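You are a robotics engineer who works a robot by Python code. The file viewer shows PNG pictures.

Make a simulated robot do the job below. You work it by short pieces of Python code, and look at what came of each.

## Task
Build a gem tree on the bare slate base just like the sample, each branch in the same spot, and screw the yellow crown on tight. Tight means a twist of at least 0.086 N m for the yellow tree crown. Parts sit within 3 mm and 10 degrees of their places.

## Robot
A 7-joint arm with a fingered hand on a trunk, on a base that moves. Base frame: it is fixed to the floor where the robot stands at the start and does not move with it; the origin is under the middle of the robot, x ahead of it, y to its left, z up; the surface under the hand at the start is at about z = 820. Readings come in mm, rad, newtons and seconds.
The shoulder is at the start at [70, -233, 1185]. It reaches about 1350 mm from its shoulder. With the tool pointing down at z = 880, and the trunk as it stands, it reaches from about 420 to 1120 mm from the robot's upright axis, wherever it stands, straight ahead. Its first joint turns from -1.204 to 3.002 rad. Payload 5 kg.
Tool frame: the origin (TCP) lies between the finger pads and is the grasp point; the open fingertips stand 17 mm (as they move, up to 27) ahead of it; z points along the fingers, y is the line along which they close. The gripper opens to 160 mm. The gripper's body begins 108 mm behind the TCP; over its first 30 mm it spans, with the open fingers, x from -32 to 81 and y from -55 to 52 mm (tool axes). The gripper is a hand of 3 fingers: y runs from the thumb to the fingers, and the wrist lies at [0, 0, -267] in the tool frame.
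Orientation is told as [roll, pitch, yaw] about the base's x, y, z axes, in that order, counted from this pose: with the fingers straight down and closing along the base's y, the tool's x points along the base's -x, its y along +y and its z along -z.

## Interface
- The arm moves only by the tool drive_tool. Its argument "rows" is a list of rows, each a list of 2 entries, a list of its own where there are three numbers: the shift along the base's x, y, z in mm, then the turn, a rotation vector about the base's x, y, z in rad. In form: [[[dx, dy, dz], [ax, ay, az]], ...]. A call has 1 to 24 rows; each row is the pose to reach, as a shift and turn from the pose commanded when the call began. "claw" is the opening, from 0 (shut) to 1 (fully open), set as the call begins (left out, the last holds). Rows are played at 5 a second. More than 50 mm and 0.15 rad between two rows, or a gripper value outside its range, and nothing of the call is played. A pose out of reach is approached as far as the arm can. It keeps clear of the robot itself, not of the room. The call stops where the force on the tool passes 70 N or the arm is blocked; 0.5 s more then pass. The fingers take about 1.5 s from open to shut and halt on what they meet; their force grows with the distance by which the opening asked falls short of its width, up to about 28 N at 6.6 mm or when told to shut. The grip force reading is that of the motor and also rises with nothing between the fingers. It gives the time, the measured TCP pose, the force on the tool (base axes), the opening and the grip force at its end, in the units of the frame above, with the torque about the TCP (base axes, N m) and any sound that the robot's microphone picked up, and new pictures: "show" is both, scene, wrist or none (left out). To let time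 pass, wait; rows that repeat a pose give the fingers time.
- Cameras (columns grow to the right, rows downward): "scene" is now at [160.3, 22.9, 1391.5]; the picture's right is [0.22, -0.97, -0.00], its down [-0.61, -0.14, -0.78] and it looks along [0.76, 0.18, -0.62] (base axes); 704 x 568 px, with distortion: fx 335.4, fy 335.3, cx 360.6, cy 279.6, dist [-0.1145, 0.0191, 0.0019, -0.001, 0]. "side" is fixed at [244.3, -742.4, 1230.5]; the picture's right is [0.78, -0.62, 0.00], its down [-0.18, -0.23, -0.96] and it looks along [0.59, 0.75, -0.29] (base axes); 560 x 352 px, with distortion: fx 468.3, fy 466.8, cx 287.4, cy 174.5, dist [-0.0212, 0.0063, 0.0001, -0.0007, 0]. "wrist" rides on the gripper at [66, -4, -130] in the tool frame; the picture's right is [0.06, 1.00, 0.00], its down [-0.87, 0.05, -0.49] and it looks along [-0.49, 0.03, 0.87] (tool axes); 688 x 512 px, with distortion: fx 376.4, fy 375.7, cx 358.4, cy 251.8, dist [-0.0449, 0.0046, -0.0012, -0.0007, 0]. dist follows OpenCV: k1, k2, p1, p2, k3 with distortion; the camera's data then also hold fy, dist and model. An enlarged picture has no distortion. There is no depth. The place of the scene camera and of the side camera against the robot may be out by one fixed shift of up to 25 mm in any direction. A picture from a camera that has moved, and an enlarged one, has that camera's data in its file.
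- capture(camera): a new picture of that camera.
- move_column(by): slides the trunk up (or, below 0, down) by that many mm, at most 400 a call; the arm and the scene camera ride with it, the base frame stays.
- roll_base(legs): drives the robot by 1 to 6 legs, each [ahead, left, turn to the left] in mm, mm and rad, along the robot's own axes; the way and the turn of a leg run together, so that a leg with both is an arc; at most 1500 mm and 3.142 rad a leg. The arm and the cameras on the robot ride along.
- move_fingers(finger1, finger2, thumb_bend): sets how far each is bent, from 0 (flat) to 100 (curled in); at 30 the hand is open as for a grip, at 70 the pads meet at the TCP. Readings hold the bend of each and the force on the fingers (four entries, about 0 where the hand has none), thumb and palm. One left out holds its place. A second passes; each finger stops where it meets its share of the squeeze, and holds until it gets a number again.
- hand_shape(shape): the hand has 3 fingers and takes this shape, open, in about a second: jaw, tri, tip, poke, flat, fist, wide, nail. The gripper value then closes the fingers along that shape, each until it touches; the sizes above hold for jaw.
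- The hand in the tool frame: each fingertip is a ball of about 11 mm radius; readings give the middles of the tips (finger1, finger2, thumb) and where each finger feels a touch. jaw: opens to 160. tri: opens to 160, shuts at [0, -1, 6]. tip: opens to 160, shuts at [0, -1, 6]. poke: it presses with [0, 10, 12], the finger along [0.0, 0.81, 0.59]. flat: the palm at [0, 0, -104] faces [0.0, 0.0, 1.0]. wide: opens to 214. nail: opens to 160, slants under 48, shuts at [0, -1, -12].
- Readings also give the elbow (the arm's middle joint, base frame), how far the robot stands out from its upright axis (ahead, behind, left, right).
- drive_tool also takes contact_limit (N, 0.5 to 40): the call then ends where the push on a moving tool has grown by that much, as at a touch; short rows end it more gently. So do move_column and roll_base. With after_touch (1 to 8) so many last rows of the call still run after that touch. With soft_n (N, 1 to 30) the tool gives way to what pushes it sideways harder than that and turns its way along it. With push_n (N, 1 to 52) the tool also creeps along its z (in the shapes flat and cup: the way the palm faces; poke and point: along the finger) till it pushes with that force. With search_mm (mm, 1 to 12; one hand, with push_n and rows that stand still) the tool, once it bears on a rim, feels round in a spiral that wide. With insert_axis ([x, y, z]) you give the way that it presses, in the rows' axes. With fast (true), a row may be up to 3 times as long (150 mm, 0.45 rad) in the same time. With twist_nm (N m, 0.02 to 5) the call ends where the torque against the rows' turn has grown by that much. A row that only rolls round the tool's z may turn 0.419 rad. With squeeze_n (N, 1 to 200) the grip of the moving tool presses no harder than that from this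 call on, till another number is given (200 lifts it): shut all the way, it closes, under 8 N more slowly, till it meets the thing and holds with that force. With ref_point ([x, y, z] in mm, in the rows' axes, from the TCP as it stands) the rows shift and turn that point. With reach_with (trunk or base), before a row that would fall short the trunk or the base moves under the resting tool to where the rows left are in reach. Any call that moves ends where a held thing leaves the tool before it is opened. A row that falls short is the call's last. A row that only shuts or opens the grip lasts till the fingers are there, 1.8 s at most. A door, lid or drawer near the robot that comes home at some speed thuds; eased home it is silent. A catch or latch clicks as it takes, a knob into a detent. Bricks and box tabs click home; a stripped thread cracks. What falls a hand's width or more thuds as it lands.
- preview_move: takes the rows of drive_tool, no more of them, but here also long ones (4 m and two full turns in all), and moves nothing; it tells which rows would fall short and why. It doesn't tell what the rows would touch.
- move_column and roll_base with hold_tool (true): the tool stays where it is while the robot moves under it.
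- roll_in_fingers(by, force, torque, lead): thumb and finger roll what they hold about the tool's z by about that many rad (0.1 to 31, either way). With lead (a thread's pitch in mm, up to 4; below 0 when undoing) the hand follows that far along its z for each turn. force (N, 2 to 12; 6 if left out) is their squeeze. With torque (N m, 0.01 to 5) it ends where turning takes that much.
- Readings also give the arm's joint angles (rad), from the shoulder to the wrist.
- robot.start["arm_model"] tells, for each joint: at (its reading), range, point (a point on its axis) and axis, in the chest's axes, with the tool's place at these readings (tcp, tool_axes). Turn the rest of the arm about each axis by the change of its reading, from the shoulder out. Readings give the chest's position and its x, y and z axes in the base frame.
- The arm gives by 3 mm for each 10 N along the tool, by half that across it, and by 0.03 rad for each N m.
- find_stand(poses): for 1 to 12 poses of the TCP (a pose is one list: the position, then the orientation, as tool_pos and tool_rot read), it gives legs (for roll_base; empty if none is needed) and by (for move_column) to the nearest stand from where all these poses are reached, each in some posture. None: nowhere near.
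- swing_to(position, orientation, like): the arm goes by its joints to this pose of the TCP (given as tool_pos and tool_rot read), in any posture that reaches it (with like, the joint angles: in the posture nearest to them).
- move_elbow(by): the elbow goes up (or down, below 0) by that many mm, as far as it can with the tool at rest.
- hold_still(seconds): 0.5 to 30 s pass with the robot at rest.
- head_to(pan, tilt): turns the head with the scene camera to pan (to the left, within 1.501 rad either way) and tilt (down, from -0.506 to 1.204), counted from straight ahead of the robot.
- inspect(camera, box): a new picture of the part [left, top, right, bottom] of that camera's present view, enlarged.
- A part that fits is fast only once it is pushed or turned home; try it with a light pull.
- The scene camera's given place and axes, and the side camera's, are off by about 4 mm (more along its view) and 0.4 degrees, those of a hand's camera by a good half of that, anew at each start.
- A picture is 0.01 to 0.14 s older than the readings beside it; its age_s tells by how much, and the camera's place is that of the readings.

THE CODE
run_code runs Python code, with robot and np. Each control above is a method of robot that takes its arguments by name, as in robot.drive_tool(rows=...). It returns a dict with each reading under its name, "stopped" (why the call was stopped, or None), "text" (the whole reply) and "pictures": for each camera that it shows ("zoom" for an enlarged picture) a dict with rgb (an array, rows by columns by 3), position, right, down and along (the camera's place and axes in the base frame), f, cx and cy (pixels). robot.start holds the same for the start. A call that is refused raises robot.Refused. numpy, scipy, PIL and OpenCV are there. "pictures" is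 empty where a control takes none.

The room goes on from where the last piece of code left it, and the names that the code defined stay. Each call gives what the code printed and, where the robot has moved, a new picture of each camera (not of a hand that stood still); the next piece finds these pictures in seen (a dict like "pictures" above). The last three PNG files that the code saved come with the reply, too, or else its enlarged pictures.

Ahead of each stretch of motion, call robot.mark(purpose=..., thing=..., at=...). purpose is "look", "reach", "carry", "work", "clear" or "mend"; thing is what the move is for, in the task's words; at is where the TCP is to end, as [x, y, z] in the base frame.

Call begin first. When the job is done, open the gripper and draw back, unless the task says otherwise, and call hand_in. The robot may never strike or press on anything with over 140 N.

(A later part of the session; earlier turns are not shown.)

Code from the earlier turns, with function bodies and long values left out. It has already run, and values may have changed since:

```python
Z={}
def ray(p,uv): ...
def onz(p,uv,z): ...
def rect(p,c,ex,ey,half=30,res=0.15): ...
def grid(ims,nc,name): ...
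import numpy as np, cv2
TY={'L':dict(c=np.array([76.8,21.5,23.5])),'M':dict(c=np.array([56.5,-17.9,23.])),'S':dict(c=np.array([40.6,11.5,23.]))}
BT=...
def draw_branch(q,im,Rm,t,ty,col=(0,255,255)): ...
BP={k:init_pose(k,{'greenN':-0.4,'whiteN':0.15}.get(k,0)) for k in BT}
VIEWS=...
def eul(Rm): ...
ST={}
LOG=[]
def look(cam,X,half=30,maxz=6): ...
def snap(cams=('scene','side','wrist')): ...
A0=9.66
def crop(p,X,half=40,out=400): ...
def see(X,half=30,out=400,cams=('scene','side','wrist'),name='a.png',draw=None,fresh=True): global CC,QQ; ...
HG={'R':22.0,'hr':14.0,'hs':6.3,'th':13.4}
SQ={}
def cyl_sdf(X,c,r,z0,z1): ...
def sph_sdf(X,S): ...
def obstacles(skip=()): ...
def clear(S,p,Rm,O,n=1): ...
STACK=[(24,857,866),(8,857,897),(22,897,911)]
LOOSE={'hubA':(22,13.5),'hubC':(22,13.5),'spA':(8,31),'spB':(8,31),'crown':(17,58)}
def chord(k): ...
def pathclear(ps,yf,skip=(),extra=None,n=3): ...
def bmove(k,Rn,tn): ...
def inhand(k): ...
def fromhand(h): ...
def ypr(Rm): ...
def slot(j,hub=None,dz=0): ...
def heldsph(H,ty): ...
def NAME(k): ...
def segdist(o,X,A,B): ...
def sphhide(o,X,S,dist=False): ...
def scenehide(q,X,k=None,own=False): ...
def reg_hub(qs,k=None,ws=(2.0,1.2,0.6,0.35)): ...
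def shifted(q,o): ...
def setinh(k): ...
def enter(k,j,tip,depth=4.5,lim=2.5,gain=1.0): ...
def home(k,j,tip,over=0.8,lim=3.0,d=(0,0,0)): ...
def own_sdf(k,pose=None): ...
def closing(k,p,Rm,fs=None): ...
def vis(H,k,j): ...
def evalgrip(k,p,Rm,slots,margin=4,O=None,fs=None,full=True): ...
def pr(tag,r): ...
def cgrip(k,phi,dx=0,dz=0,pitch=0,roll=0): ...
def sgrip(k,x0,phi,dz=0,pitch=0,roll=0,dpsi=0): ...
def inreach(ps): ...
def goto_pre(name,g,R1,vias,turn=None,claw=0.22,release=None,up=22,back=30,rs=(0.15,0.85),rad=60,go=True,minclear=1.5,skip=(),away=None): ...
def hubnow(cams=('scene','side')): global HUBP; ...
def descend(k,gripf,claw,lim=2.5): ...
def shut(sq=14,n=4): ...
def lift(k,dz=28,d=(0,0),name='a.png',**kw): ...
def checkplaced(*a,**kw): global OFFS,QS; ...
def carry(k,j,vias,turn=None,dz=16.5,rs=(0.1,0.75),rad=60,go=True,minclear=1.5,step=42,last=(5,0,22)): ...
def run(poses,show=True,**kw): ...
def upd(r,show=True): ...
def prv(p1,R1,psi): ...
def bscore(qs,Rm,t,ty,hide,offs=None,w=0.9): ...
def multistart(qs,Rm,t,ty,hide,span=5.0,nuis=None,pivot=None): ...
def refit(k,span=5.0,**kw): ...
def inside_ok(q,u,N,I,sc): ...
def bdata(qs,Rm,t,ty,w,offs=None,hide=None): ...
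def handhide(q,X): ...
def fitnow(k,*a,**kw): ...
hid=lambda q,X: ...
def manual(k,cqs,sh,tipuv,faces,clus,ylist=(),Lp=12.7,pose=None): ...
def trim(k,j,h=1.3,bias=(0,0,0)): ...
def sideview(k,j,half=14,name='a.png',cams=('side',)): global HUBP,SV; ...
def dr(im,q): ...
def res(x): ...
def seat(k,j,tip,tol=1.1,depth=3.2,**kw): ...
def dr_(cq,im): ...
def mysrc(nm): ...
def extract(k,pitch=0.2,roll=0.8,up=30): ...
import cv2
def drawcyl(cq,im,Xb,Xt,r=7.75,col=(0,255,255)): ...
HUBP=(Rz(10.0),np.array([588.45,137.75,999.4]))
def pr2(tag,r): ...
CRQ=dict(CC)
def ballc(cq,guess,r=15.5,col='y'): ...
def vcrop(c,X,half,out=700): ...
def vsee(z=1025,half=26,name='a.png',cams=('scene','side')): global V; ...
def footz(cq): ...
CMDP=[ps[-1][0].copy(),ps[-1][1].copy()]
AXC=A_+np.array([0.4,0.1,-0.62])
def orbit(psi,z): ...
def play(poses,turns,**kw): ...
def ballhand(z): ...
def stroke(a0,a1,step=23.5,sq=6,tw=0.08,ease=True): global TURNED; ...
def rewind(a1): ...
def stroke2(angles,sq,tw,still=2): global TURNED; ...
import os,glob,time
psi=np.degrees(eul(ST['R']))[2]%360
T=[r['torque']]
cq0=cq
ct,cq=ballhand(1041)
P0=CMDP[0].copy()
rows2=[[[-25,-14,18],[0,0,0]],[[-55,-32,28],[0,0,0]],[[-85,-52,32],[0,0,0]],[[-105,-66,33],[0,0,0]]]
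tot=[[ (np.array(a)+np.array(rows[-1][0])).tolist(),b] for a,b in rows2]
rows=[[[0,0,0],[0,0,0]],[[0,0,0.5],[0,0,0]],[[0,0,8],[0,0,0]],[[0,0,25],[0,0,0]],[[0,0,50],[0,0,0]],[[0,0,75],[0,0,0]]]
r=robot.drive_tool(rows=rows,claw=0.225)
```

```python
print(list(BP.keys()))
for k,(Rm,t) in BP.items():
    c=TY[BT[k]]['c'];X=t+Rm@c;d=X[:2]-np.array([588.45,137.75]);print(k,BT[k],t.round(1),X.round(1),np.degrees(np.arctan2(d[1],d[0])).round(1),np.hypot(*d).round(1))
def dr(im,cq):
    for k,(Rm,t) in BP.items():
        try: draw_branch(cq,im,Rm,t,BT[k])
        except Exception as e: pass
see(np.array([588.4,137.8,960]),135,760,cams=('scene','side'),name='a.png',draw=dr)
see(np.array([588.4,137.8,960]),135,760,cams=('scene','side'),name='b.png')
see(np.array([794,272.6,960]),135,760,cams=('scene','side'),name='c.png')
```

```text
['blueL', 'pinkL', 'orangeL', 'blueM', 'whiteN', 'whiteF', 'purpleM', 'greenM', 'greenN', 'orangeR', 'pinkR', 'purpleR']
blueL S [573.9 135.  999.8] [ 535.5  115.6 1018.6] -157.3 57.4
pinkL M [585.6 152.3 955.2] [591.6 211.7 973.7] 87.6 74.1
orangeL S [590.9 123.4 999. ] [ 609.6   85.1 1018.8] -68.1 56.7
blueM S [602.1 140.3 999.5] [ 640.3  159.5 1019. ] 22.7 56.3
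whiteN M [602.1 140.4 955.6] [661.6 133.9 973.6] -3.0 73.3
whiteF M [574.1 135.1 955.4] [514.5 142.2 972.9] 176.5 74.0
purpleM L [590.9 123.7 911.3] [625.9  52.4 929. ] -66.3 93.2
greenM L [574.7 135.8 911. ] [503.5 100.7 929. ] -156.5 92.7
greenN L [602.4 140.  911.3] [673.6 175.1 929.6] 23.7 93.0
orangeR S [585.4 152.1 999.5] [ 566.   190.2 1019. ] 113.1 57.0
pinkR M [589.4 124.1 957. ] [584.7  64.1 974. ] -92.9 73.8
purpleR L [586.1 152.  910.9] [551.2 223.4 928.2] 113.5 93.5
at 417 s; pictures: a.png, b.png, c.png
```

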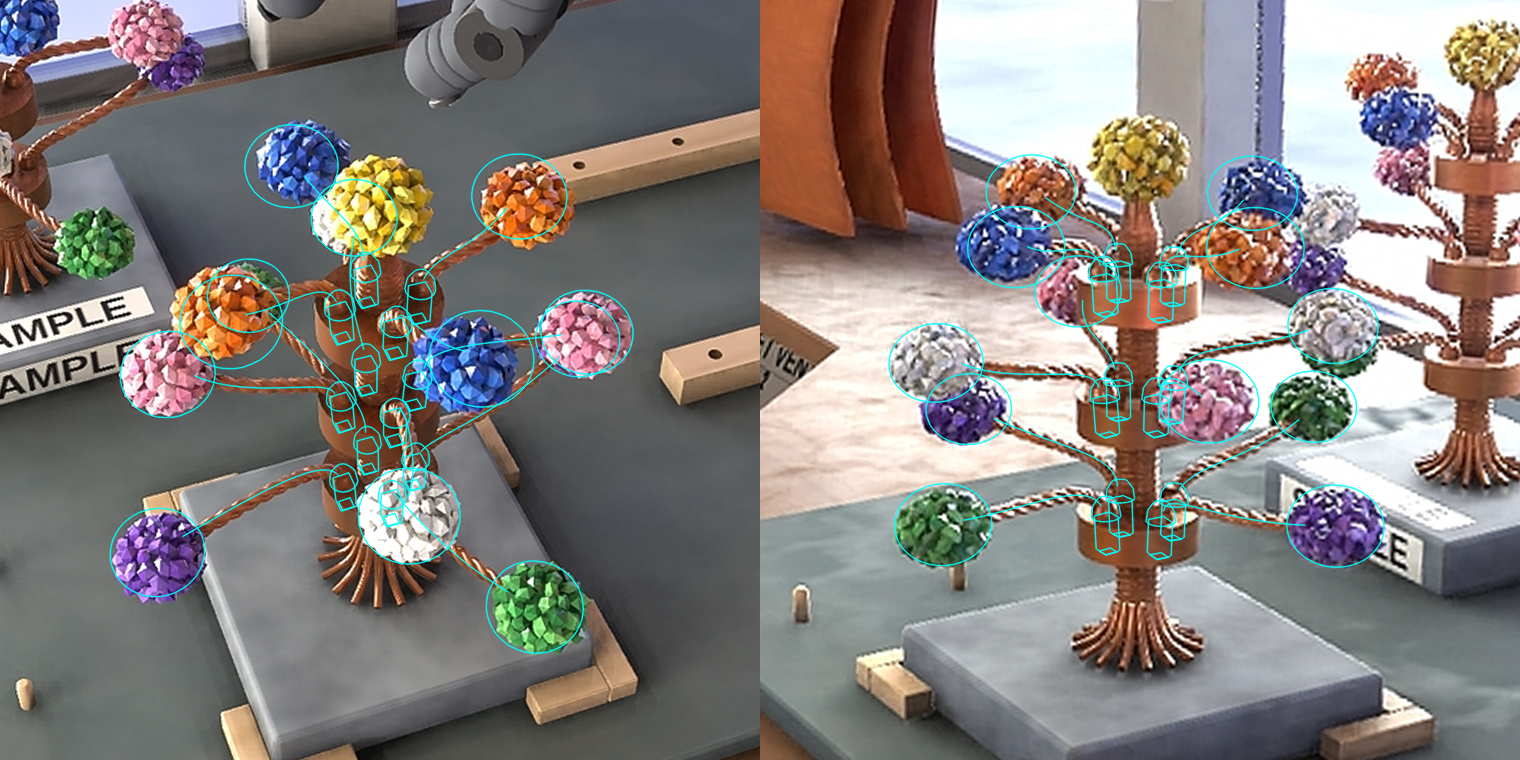

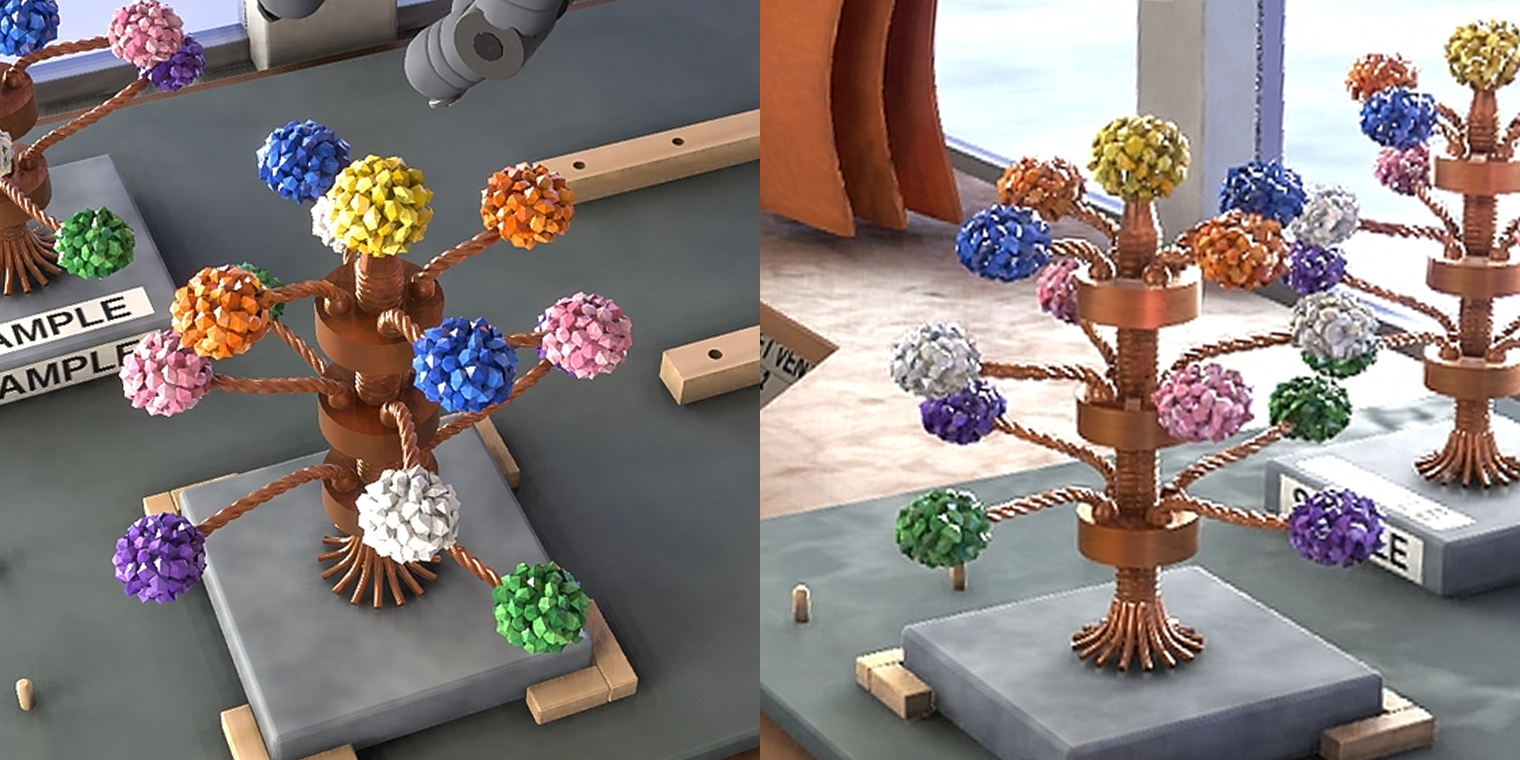

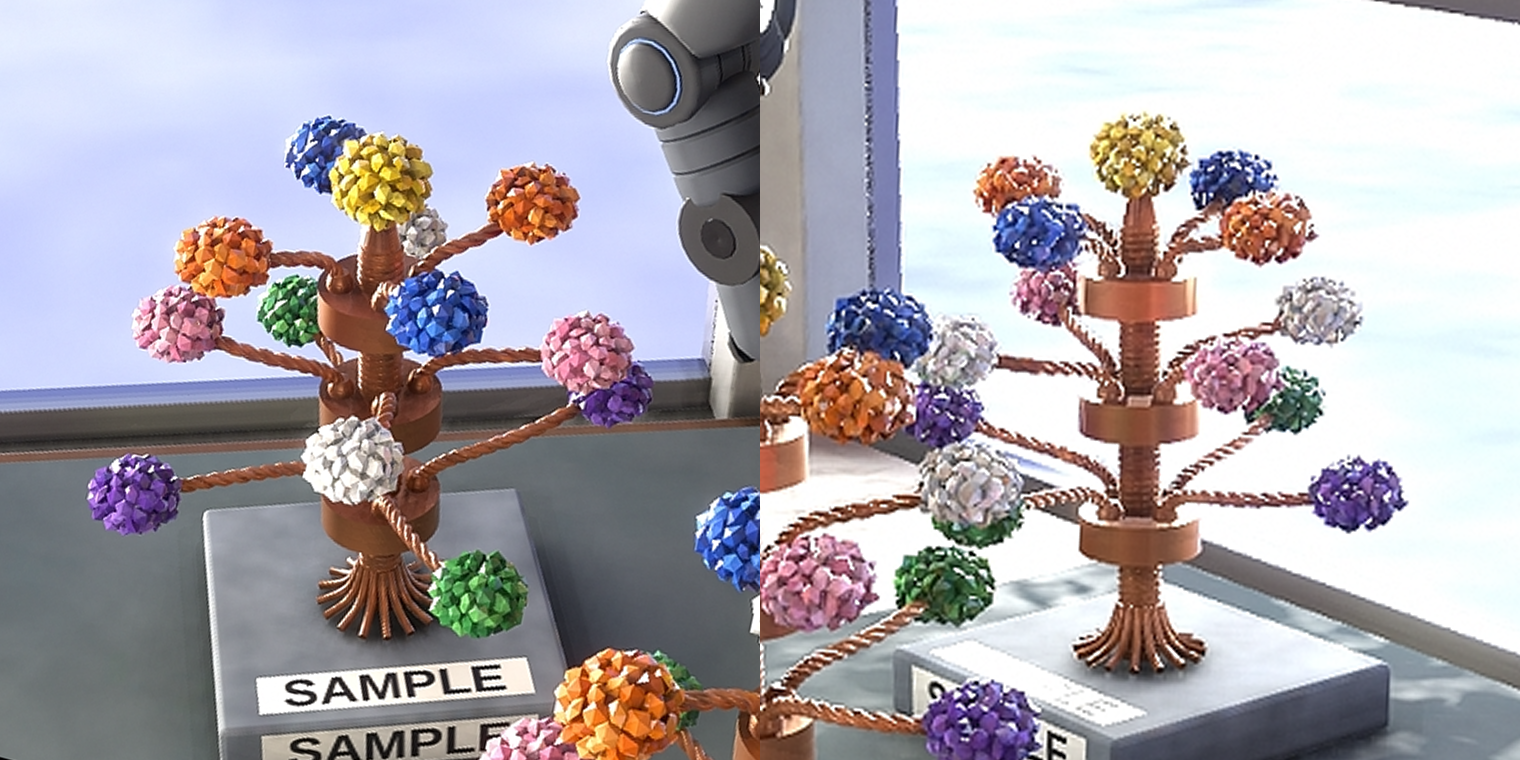

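```python
for n in ['fitnow','hubnow','slot','ballc','onz','crop','look','snap']:
    print(mysrc(n)[-1][1] if isinstance(mysrc(n),list) else mysrc(n))
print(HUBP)
```

```text
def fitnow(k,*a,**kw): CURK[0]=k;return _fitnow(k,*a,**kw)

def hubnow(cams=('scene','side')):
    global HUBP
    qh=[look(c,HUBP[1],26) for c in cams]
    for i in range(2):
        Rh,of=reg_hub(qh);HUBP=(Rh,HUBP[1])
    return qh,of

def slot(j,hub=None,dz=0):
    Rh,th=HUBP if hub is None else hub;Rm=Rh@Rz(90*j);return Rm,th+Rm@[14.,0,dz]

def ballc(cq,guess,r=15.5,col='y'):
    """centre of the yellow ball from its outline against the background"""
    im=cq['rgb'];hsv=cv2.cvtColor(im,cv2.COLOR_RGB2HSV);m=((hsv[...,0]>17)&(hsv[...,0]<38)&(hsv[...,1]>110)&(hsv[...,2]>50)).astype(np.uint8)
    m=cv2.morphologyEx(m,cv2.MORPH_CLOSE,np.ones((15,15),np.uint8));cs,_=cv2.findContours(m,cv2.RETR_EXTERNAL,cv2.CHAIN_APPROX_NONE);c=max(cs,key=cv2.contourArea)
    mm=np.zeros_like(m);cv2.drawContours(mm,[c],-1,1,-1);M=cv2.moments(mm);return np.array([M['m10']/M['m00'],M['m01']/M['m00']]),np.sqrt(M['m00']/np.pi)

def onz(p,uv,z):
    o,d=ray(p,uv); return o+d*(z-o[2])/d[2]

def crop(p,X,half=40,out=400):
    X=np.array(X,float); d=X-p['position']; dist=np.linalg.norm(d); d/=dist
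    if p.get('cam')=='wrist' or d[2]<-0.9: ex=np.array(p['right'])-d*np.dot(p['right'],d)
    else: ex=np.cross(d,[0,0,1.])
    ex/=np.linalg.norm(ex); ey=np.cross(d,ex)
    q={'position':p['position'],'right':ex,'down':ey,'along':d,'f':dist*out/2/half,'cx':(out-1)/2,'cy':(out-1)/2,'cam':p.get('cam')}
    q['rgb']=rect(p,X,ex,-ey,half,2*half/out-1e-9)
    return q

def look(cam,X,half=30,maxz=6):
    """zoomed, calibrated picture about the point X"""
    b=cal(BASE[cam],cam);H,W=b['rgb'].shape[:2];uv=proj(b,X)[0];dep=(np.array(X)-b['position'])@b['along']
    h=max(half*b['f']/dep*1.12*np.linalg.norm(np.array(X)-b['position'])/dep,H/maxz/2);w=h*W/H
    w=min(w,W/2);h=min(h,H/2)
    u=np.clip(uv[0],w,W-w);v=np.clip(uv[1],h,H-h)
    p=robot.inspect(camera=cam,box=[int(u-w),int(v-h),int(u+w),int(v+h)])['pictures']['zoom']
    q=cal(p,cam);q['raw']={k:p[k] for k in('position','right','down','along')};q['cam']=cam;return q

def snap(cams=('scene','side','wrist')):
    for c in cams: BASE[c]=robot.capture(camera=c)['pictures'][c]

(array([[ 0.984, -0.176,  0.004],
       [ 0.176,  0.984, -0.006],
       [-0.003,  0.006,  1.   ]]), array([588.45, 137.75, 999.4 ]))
at 417 s; pictures: none, as the robot has not moved
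```

```python
from scipy.optimize import least_squares
def cmask(im,col):
    hsv=cv2.cvtColor(im,cv2.COLOR_RGB2HSV);h,s,v=[hsv[...,i].astype(int) for i in range(3)]
    m={'blue':(h>103)&(h<119)&(s>120),'orange':(h>5)&(h<19)&(s>150)&(v>110),'green':(h>50)&(h<85)&(s>100),'purple':(h>122)&(h<145)&(s>110),'pink':(h>150)&(h<178)&(s>45)&(v>90),'yellow':(h>19)&(h<38)&(s>110),'white':(s<40)&(v>150)}[col].astype(np.uint8)
    m=cv2.morphologyEx(m,cv2.MORPH_CLOSE,np.ones((13,13),np.uint8));return cv2.morphologyEx(m,cv2.MORPH_OPEN,cv2.getStructuringElement(cv2.MORPH_ELLIPSE,(45,45)))
def cen(cam,X,col):
    cq=crop(look(cam,X,26),X,26,260);m=cmask(cq['rgb'],col);cs,_=cv2.findContours(m,cv2.RETR_EXTERNAL,cv2.CHAIN_APPROX_NONE)
    im=cq['rgb'].copy()
    if not cs: return None,im,cq
    c=max(cs,key=cv2.contourArea);M=cv2.moments(c);uv=np.array([M['m10'],M['m01']])/M['m00'];cv2.drawContours(im,[c],-1,(0,255,255),1);cv2.circle(im,tuple(uv.round().astype(int)),3,(255,255,255),-1)
    return uv,im,cq
def tri(rs):
    A=sum(np.eye(3)-np.outer(d,d) for o,d in rs);b=sum((np.eye(3)-np.outer(d,d))@o for o,d in rs);return np.linalg.solve(A,b)
AX0=np.array([588.45,137.75]);ims=[];RES={}
for k in ['blueL','orangeL','blueM','orangeR','greenM','purpleM','purpleR']:
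    Rm,t=BP[k];X=t+Rm@TY[BT[k]]['c'];col=k[:-1];out=[]
    for cam in ('scene','side','wrist'):
        try: uv,im,cq=cen(cam,X,col)
        except Exception as e: uv=None;im=np.zeros((260,260,3),np.uint8)
        ims.append(im)
        if uv is None: out.append(None);continue
        Y=onz(cq,uv,X[2]);d=Y[:2]-AX0;out.append((round(np.degrees(np.arctan2(d[1],d[0])),1),round(np.hypot(*d),1)));RES[k,cam]=ray(cq,uv)
    d=X[:2]-AX0;print(k,'stored',round(np.degrees(np.arctan2(d[1],d[0])),1),out)
grid(ims,6,'a.png')
```

```text
blueL stored -157.3 [(np.float64(-163.4), np.float64(57.6)), (np.float64(-162.5), np.float64(60.1)), (np.float64(-172.9), np.float64(61.1))]
orangeL stored -68.1 [(np.float64(-74.6), np.float64(56.1)), (np.float64(-80.9), np.float64(57.0)), (np.float64(-73.5), np.float64(55.9))]
blueM stored 22.7 [(np.float64(18.0), np.float64(56.6)), (np.float64(22.5), np.float64(63.7)), (np.float64(17.4), np.float64(56.5))]
orangeR stored 113.1 [(np.float64(108.5), np.float64(57.1)), (np.float64(109.4), np.float64(58.7)), (np.float64(117.1), np.float64(54.7))]
greenM stored -156.5 [(np.float64(-156.1), np.float64(94.4)), (np.float64(-154.1), np.float64(99.0)), None]
purpleM stored -66.3 [None, (np.float64(-67.8), np.float64(95.6)), (np.float64(-65.9), np.float64(92.2))]
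purpleR stored 113.5 [(np.float64(115.2), np.float64(93.8)), (np.float64(119.1), np.float64(88.2)), None]
at 417 s; pictures: a.png
```

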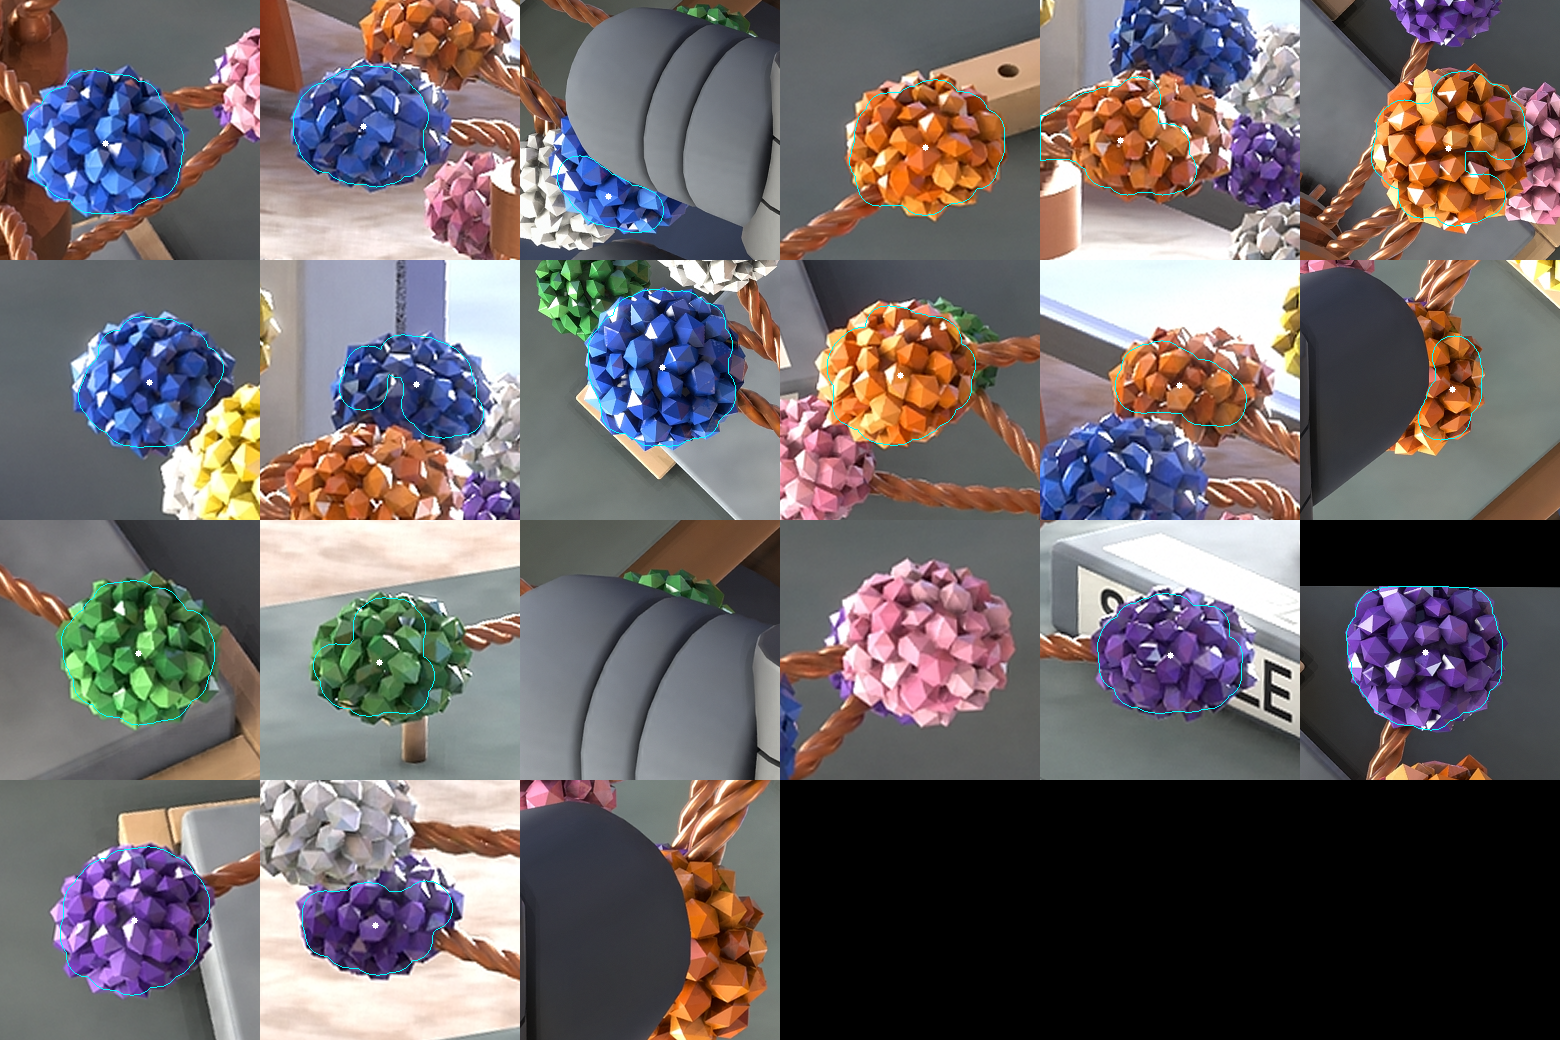

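```python
import inspect,re
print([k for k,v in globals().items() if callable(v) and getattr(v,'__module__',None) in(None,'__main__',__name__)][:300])
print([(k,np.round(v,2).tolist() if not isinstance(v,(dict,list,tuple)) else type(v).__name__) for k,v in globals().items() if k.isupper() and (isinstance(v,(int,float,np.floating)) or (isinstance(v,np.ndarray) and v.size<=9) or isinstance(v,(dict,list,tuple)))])
print(mysrc('mysrc'))
```

```text
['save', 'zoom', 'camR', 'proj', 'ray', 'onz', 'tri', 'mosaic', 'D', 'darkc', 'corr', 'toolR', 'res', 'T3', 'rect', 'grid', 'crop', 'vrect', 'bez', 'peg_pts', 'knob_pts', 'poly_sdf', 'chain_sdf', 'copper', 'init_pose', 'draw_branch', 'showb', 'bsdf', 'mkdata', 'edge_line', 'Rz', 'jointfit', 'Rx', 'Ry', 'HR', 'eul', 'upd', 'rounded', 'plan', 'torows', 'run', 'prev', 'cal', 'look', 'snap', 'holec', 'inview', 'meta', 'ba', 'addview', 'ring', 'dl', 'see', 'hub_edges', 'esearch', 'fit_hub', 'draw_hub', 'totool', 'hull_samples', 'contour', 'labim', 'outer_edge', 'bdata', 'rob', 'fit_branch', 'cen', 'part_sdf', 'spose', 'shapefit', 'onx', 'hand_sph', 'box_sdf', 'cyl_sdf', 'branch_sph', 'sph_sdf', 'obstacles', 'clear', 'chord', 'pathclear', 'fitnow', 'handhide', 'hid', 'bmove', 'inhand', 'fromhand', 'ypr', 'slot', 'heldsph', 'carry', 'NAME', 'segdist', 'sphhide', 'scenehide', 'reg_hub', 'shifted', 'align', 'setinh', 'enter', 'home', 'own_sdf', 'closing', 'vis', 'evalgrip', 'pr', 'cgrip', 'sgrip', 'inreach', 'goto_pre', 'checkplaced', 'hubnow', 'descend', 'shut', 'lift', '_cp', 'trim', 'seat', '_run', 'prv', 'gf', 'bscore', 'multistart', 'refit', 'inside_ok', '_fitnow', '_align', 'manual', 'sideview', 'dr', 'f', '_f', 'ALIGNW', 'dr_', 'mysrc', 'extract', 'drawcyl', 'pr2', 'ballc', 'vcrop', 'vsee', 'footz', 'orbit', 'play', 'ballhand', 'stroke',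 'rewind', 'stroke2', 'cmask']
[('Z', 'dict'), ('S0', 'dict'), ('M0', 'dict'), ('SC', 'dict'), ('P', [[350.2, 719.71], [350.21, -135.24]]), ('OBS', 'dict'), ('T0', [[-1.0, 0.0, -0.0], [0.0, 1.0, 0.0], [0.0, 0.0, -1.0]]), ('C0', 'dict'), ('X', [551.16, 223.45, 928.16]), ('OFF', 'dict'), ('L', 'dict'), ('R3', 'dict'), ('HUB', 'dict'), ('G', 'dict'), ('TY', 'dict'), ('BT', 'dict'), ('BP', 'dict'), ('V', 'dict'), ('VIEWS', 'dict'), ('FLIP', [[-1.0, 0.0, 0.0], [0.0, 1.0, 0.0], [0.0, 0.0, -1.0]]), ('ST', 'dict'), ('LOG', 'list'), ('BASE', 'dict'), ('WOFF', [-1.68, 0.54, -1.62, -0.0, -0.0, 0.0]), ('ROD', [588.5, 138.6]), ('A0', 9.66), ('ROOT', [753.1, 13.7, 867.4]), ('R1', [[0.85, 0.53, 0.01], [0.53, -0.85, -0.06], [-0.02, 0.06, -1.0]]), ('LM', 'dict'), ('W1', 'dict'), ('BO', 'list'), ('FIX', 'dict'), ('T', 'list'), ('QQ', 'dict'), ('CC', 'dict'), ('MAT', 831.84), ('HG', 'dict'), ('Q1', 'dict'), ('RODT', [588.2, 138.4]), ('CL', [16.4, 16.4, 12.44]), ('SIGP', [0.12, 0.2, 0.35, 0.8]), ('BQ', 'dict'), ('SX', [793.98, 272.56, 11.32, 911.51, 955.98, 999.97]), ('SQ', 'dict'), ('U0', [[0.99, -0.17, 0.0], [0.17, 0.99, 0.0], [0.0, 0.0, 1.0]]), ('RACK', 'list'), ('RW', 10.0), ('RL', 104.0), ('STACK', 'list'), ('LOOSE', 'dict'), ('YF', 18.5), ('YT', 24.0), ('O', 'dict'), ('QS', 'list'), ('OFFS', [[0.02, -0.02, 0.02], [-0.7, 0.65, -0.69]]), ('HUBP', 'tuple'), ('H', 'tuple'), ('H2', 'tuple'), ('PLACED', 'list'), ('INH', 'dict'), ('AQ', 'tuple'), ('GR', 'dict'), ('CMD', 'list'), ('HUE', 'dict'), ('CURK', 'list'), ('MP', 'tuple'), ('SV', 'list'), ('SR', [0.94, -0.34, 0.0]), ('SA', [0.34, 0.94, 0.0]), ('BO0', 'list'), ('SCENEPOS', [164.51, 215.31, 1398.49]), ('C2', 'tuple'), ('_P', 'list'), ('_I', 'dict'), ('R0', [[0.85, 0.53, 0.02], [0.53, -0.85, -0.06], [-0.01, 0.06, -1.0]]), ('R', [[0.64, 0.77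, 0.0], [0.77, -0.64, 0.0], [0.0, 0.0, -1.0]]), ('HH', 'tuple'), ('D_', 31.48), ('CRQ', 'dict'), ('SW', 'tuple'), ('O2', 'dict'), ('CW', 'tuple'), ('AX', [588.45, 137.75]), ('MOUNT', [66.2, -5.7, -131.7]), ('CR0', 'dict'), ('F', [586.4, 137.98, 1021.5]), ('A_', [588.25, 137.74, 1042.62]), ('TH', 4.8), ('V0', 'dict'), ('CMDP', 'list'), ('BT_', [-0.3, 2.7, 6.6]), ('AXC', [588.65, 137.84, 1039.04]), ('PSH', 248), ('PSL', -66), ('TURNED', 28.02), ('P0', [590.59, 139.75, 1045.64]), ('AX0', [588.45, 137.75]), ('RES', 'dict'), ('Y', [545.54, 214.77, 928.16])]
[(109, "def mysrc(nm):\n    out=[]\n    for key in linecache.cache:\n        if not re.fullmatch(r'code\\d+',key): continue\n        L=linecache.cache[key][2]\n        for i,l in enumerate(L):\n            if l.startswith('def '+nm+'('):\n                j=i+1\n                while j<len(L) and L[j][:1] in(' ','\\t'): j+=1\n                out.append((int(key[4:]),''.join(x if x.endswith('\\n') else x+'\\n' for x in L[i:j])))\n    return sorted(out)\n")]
at 417 s; pictures: none, as the robot has not moved
```

```python
import linecache
keys=sorted([k for k in linecache.cache if re.fullmatch(r'code\d+',k)],key=lambda s:int(s[4:]))
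print(len(keys))
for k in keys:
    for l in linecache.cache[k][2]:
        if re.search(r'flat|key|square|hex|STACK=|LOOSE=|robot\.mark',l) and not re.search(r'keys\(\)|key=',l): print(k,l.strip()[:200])
print(STACK);print(LOOSE);print({k:(v if np.size(v)<10 else type(v)) for k,v in HG.items()})
```

```text
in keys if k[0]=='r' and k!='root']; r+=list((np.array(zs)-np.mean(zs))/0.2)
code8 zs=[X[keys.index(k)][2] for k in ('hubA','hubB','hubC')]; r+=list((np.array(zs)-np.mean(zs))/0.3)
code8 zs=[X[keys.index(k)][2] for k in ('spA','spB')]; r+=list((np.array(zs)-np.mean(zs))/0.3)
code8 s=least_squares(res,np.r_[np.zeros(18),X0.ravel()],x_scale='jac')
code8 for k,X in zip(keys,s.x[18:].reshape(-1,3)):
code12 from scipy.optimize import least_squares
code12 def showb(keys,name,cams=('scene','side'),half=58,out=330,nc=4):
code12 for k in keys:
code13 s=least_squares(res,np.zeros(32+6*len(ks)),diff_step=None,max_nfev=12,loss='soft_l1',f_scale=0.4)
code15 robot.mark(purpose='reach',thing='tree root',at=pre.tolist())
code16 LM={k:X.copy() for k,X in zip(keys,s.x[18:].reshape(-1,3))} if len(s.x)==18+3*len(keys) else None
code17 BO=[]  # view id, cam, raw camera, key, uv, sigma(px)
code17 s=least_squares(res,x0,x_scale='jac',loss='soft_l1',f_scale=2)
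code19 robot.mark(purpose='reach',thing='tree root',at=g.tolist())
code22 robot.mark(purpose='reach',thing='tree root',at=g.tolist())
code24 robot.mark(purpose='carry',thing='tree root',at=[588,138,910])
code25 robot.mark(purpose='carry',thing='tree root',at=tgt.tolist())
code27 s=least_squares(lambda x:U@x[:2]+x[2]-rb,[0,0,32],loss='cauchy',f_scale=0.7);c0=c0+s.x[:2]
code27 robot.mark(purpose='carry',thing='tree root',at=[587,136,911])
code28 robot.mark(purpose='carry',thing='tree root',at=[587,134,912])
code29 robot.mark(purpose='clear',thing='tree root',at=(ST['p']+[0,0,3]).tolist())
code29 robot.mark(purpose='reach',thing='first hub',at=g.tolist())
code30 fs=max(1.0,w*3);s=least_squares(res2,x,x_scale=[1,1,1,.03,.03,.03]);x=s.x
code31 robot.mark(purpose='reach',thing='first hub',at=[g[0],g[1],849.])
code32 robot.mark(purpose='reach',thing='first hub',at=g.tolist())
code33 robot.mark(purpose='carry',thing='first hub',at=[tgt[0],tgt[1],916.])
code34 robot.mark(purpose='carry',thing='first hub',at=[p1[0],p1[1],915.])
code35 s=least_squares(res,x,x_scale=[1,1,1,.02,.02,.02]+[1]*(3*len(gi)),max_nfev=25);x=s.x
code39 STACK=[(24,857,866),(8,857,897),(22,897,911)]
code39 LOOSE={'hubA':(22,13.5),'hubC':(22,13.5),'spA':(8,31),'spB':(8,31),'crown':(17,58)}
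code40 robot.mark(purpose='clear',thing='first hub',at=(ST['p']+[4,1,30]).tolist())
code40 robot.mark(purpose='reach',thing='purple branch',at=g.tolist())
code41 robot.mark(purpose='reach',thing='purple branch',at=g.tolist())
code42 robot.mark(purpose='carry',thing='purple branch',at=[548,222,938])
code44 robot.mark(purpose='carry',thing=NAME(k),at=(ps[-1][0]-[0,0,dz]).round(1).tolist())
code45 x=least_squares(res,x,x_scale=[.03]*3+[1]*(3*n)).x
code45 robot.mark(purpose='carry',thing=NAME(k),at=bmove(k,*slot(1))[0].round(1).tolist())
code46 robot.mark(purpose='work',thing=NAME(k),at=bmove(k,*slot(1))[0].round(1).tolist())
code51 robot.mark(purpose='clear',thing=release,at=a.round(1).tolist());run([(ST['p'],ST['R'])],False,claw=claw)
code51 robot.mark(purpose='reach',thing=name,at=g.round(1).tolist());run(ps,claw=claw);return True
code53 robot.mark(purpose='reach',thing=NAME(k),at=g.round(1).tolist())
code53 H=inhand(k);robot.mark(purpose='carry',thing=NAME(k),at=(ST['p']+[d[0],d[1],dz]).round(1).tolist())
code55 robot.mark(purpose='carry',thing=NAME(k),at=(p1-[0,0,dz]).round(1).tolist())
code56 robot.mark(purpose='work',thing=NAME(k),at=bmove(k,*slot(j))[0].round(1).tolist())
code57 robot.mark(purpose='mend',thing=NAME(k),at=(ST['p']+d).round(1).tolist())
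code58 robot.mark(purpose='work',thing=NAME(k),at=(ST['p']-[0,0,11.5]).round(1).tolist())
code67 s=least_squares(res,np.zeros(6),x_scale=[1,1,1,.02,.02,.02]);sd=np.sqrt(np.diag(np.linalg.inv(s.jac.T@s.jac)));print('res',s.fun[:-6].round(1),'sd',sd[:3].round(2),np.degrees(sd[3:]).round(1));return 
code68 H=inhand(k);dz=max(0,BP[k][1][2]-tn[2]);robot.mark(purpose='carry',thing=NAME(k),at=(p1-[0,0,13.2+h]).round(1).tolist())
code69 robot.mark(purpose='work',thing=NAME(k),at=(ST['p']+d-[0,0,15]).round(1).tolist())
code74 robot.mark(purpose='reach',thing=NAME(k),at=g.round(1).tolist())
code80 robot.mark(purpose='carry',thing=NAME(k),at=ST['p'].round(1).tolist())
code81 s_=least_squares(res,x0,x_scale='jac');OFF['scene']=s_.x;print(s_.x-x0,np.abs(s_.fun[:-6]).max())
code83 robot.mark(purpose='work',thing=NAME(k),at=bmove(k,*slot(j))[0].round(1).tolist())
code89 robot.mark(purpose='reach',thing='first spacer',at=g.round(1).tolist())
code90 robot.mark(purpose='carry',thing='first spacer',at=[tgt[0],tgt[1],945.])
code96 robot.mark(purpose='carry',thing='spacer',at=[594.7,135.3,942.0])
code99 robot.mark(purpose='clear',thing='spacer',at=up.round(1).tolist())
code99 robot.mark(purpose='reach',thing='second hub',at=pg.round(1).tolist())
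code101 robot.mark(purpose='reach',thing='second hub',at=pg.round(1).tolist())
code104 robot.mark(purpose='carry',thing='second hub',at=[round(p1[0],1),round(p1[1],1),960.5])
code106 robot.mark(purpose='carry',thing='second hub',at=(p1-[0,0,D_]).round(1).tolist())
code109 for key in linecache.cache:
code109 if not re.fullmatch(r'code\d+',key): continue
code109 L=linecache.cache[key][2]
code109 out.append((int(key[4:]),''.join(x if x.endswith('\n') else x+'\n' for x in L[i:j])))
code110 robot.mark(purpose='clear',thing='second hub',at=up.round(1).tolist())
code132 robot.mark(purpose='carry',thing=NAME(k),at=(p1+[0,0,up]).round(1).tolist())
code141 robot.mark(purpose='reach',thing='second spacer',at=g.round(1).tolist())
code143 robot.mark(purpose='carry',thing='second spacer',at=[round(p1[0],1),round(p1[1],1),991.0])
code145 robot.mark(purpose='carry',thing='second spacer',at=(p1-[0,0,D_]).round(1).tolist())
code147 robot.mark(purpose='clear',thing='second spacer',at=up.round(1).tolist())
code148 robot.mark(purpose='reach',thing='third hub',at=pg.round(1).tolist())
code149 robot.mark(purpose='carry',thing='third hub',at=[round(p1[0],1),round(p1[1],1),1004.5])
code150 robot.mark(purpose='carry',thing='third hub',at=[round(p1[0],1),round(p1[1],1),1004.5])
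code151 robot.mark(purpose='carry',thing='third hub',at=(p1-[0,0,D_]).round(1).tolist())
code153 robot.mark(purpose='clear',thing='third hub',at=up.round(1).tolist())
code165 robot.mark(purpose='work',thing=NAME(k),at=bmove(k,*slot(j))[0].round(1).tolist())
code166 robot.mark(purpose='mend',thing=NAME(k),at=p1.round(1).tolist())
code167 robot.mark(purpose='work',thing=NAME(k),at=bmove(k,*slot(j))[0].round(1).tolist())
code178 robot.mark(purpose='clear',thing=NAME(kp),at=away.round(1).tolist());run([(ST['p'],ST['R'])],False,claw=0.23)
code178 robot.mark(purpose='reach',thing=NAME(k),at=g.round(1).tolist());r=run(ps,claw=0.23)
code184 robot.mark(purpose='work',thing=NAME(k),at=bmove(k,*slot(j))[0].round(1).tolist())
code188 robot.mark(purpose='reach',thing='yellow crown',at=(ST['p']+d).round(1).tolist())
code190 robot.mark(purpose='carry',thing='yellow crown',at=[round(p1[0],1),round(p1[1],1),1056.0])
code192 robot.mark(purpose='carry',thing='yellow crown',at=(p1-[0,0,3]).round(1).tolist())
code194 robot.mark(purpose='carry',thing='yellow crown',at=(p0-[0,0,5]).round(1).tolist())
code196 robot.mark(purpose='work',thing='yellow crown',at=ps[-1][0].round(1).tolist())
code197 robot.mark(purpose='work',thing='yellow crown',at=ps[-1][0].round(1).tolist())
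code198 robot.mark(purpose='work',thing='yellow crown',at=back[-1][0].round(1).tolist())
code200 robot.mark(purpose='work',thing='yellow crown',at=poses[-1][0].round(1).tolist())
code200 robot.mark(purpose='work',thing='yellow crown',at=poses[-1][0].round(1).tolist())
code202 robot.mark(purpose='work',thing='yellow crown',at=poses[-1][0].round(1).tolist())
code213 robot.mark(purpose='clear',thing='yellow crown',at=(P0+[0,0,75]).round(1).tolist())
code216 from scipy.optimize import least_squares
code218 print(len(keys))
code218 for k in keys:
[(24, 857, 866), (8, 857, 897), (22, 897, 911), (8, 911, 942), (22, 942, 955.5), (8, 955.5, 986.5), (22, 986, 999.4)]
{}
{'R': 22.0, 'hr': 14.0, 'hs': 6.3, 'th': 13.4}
at 417 s; pictures: none, as the robot has not moved
```

```python
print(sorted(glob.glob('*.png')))
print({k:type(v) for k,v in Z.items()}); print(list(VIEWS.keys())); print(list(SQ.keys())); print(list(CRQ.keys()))
print(mysrc('hub_edges')[-1][1]); print(mysrc('reg_hub')[-1][1])
```

```text
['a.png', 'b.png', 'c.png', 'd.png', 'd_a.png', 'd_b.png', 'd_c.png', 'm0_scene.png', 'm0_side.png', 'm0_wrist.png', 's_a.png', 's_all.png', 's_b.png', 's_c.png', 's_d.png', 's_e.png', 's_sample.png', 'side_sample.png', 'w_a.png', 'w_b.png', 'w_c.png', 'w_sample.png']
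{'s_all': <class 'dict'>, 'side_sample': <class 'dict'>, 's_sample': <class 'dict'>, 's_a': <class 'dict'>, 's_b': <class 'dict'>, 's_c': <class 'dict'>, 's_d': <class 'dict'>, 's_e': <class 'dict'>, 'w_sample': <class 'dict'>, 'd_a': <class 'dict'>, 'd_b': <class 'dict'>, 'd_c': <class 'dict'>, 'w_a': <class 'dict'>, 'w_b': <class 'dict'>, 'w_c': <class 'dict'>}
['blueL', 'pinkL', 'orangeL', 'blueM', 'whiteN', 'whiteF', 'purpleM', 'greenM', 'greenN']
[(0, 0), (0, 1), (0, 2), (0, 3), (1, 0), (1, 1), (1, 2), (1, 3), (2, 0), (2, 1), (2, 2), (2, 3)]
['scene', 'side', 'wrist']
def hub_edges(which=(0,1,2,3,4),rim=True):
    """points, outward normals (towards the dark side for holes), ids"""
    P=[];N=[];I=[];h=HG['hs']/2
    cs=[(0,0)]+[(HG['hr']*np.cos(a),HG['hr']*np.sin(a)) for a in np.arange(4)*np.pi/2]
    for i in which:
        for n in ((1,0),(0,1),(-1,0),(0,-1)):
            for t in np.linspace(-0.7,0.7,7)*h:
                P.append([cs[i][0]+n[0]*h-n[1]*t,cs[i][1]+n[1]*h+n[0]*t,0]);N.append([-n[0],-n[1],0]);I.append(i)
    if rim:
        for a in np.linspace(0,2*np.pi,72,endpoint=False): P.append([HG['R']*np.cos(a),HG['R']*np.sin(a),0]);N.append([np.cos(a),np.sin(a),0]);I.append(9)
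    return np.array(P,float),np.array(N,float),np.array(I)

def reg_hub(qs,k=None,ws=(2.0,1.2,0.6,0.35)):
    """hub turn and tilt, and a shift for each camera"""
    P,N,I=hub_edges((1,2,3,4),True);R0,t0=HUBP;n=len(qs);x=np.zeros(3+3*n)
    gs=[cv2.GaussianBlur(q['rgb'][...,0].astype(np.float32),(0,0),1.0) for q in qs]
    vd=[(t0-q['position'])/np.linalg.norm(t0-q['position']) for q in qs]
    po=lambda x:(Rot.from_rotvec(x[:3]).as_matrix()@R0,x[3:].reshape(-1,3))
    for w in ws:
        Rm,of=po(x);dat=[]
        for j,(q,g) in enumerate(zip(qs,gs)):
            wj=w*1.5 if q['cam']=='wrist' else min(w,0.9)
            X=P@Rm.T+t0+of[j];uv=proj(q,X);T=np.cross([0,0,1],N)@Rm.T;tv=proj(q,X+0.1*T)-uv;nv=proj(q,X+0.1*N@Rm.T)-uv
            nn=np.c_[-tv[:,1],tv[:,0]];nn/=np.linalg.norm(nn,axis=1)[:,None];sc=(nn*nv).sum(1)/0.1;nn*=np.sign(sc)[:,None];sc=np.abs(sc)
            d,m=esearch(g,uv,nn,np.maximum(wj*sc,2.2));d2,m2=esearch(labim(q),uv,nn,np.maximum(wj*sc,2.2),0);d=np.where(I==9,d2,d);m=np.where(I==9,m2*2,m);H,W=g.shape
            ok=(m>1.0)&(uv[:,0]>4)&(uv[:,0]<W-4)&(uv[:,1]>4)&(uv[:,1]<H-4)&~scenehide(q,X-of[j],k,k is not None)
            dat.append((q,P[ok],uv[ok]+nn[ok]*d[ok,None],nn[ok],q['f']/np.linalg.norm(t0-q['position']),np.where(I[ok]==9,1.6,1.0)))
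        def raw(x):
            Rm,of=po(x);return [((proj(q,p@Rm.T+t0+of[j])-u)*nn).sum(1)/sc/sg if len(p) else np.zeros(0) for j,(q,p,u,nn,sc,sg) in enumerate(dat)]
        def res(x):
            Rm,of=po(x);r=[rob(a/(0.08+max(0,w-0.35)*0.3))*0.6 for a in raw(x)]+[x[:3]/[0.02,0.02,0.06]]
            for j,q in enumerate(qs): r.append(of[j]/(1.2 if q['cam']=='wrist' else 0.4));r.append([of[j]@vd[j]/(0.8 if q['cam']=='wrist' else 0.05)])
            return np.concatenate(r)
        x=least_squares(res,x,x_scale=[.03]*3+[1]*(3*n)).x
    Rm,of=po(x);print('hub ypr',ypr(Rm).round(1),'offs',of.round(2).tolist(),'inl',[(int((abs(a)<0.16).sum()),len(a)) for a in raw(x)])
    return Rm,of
at 417 s; pictures: none, as the robot has not moved
```

```python
for ty in 'SML':
    c=np.array(TY[ty]['c']);print(ty,c.round(2),'nominal cluster angle',round(A0+np.degrees(np.arctan2(c[1],c[0]+14)),1),'r',np.hypot(c[1],c[0]+14).round(1))
for k,(Rm,t) in BP.items(): print(k,ypr(Rm).round(1))
print(mysrc('peg_pts')[-1][1])
# slate top view, rectified
snap()
ims=[]
for cam in('scene','wrist'):
    q=look(cam,np.array([588.4,137.8,857]),95);a=np.radians(A0)
    im=rect(q,np.array([588.4,137.8,857.]),np.array([np.sin(a),-np.cos(a),0]),np.array([np.cos(a),np.sin(a),0]),80,0.25).copy()
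    for v in range(0,641,40): cv2.line(im,(v,0),(v,640),(0,255,255),1);cv2.line(im,(0,v),(640,v),(0,255,255),1)
    ims.append(im)
grid(ims,2,'a.png')
```

```text
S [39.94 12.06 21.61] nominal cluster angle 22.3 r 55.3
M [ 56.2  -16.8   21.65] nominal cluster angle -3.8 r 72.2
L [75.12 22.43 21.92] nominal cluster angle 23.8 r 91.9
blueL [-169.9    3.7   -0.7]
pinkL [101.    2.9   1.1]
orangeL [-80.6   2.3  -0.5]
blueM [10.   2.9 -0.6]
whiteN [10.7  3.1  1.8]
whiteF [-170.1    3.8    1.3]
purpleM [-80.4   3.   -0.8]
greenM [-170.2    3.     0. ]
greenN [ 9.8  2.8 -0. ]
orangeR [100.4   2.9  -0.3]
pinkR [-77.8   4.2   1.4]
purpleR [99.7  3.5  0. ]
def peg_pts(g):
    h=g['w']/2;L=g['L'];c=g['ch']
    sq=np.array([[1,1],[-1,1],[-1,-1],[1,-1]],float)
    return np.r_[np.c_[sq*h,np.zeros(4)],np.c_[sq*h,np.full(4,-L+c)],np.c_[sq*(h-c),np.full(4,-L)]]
at 417 s; pictures: a.png
```

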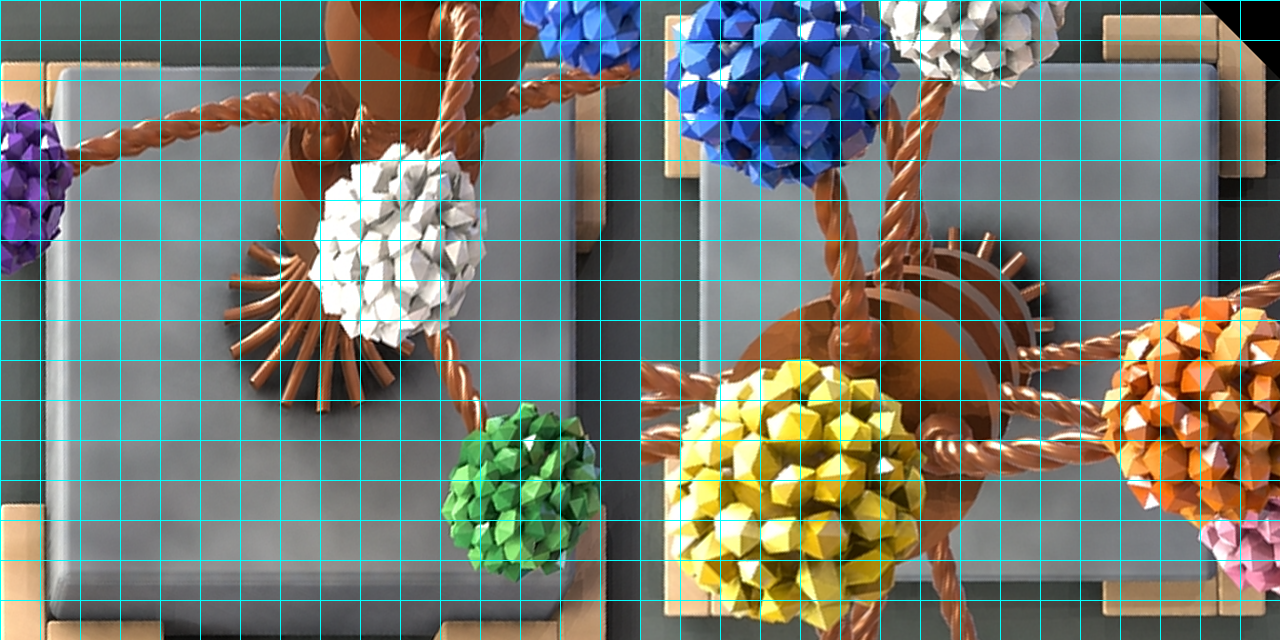

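```python
def tier3(show=True,name='a.png'):
    snap();ims=[];out={}
    for k,cam in [('blueL','scene'),('orangeR','scene'),('orangeL','scene'),('blueM','wrist'),('orangeL','wrist'),('purpleM','wrist'),('greenM','scene'),('purpleR','scene')]:
        Rm,t=BP[k];X=t+Rm@TY[BT[k]]['c'];d0=X[:2]-AX0
        try: uv,im,cq_=cen(cam,X,k[:-1])
        except Exception as e: uv=None;im=np.zeros((260,260,3),np.uint8)
        ims.append(im)
        if uv is None: continue
        d=onz(cq_,uv,X[2])[:2]-AX0;out[k+'/'+cam]=(float(round(np.degrees(np.arctan2(d0[0]*d[1]-d0[1]*d[0],d0@d)),1)),float(round(np.hypot(*d)-np.hypot(*d0),1)))
    print(out)
    if show: grid(ims,4,name)
    return out
t3a=tier3(False)
AXC[2]=1039.6
poses=[orbit(141,AXC[2]+dz) for dz in(58,38,22,11,4,0)]
robot.mark(purpose='mend',thing='yellow crown',at=poses[-1][0].round(1).tolist())
r=play(poses,np.zeros(6),claw=0.225)
ct,cq0=ballhand(1041)
t3b=tier3()
```

```text
{'blueL/scene': (-6.1, 0.2), 'orangeR/scene': (-4.7, 0.1), 'orangeL/scene': (-6.5, -0.7), 'blueM/wrist': (-5.3, 0.2), 'orangeL/wrist': (-4.8, -0.2), 'purpleM/wrist': (0.3, -1.0), 'greenM/scene': (0.4, 1.7), 'purpleR/scene': (1.8, 0.1)}
t 418.7  p [590.7, 138.5, 1043.7] rpy [  0.1   0.1 141.1] F [0.7, 0.1, 0.4] open 36.7 ff [0. 0. 0. 0.] {}
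   torque [0.01, -0.01, -0.02] tips [[14.7, 27.4, 5.5], [-14.9, 28.2, 6.3], [0.4, -28.8, 4.6]]
ball in hand [1.6 0.8 3.2] r 16.7 [ 590.8  137.6 1041. ]
{'blueL/scene': (-6.2, 0.5), 'orangeR/scene': (-4.6, 0.0), 'blueM/wrist': (-6.4, 2.3), 'orangeL/wrist': (-2.2, -0.6), 'purpleM/wrist': (0.9, -2.9), 'greenM/scene': (0.3, 1.9), 'purpleR/scene': (1.8, 0.2)}
at 419 s; pictures: scene, wrist, side, a.png
```

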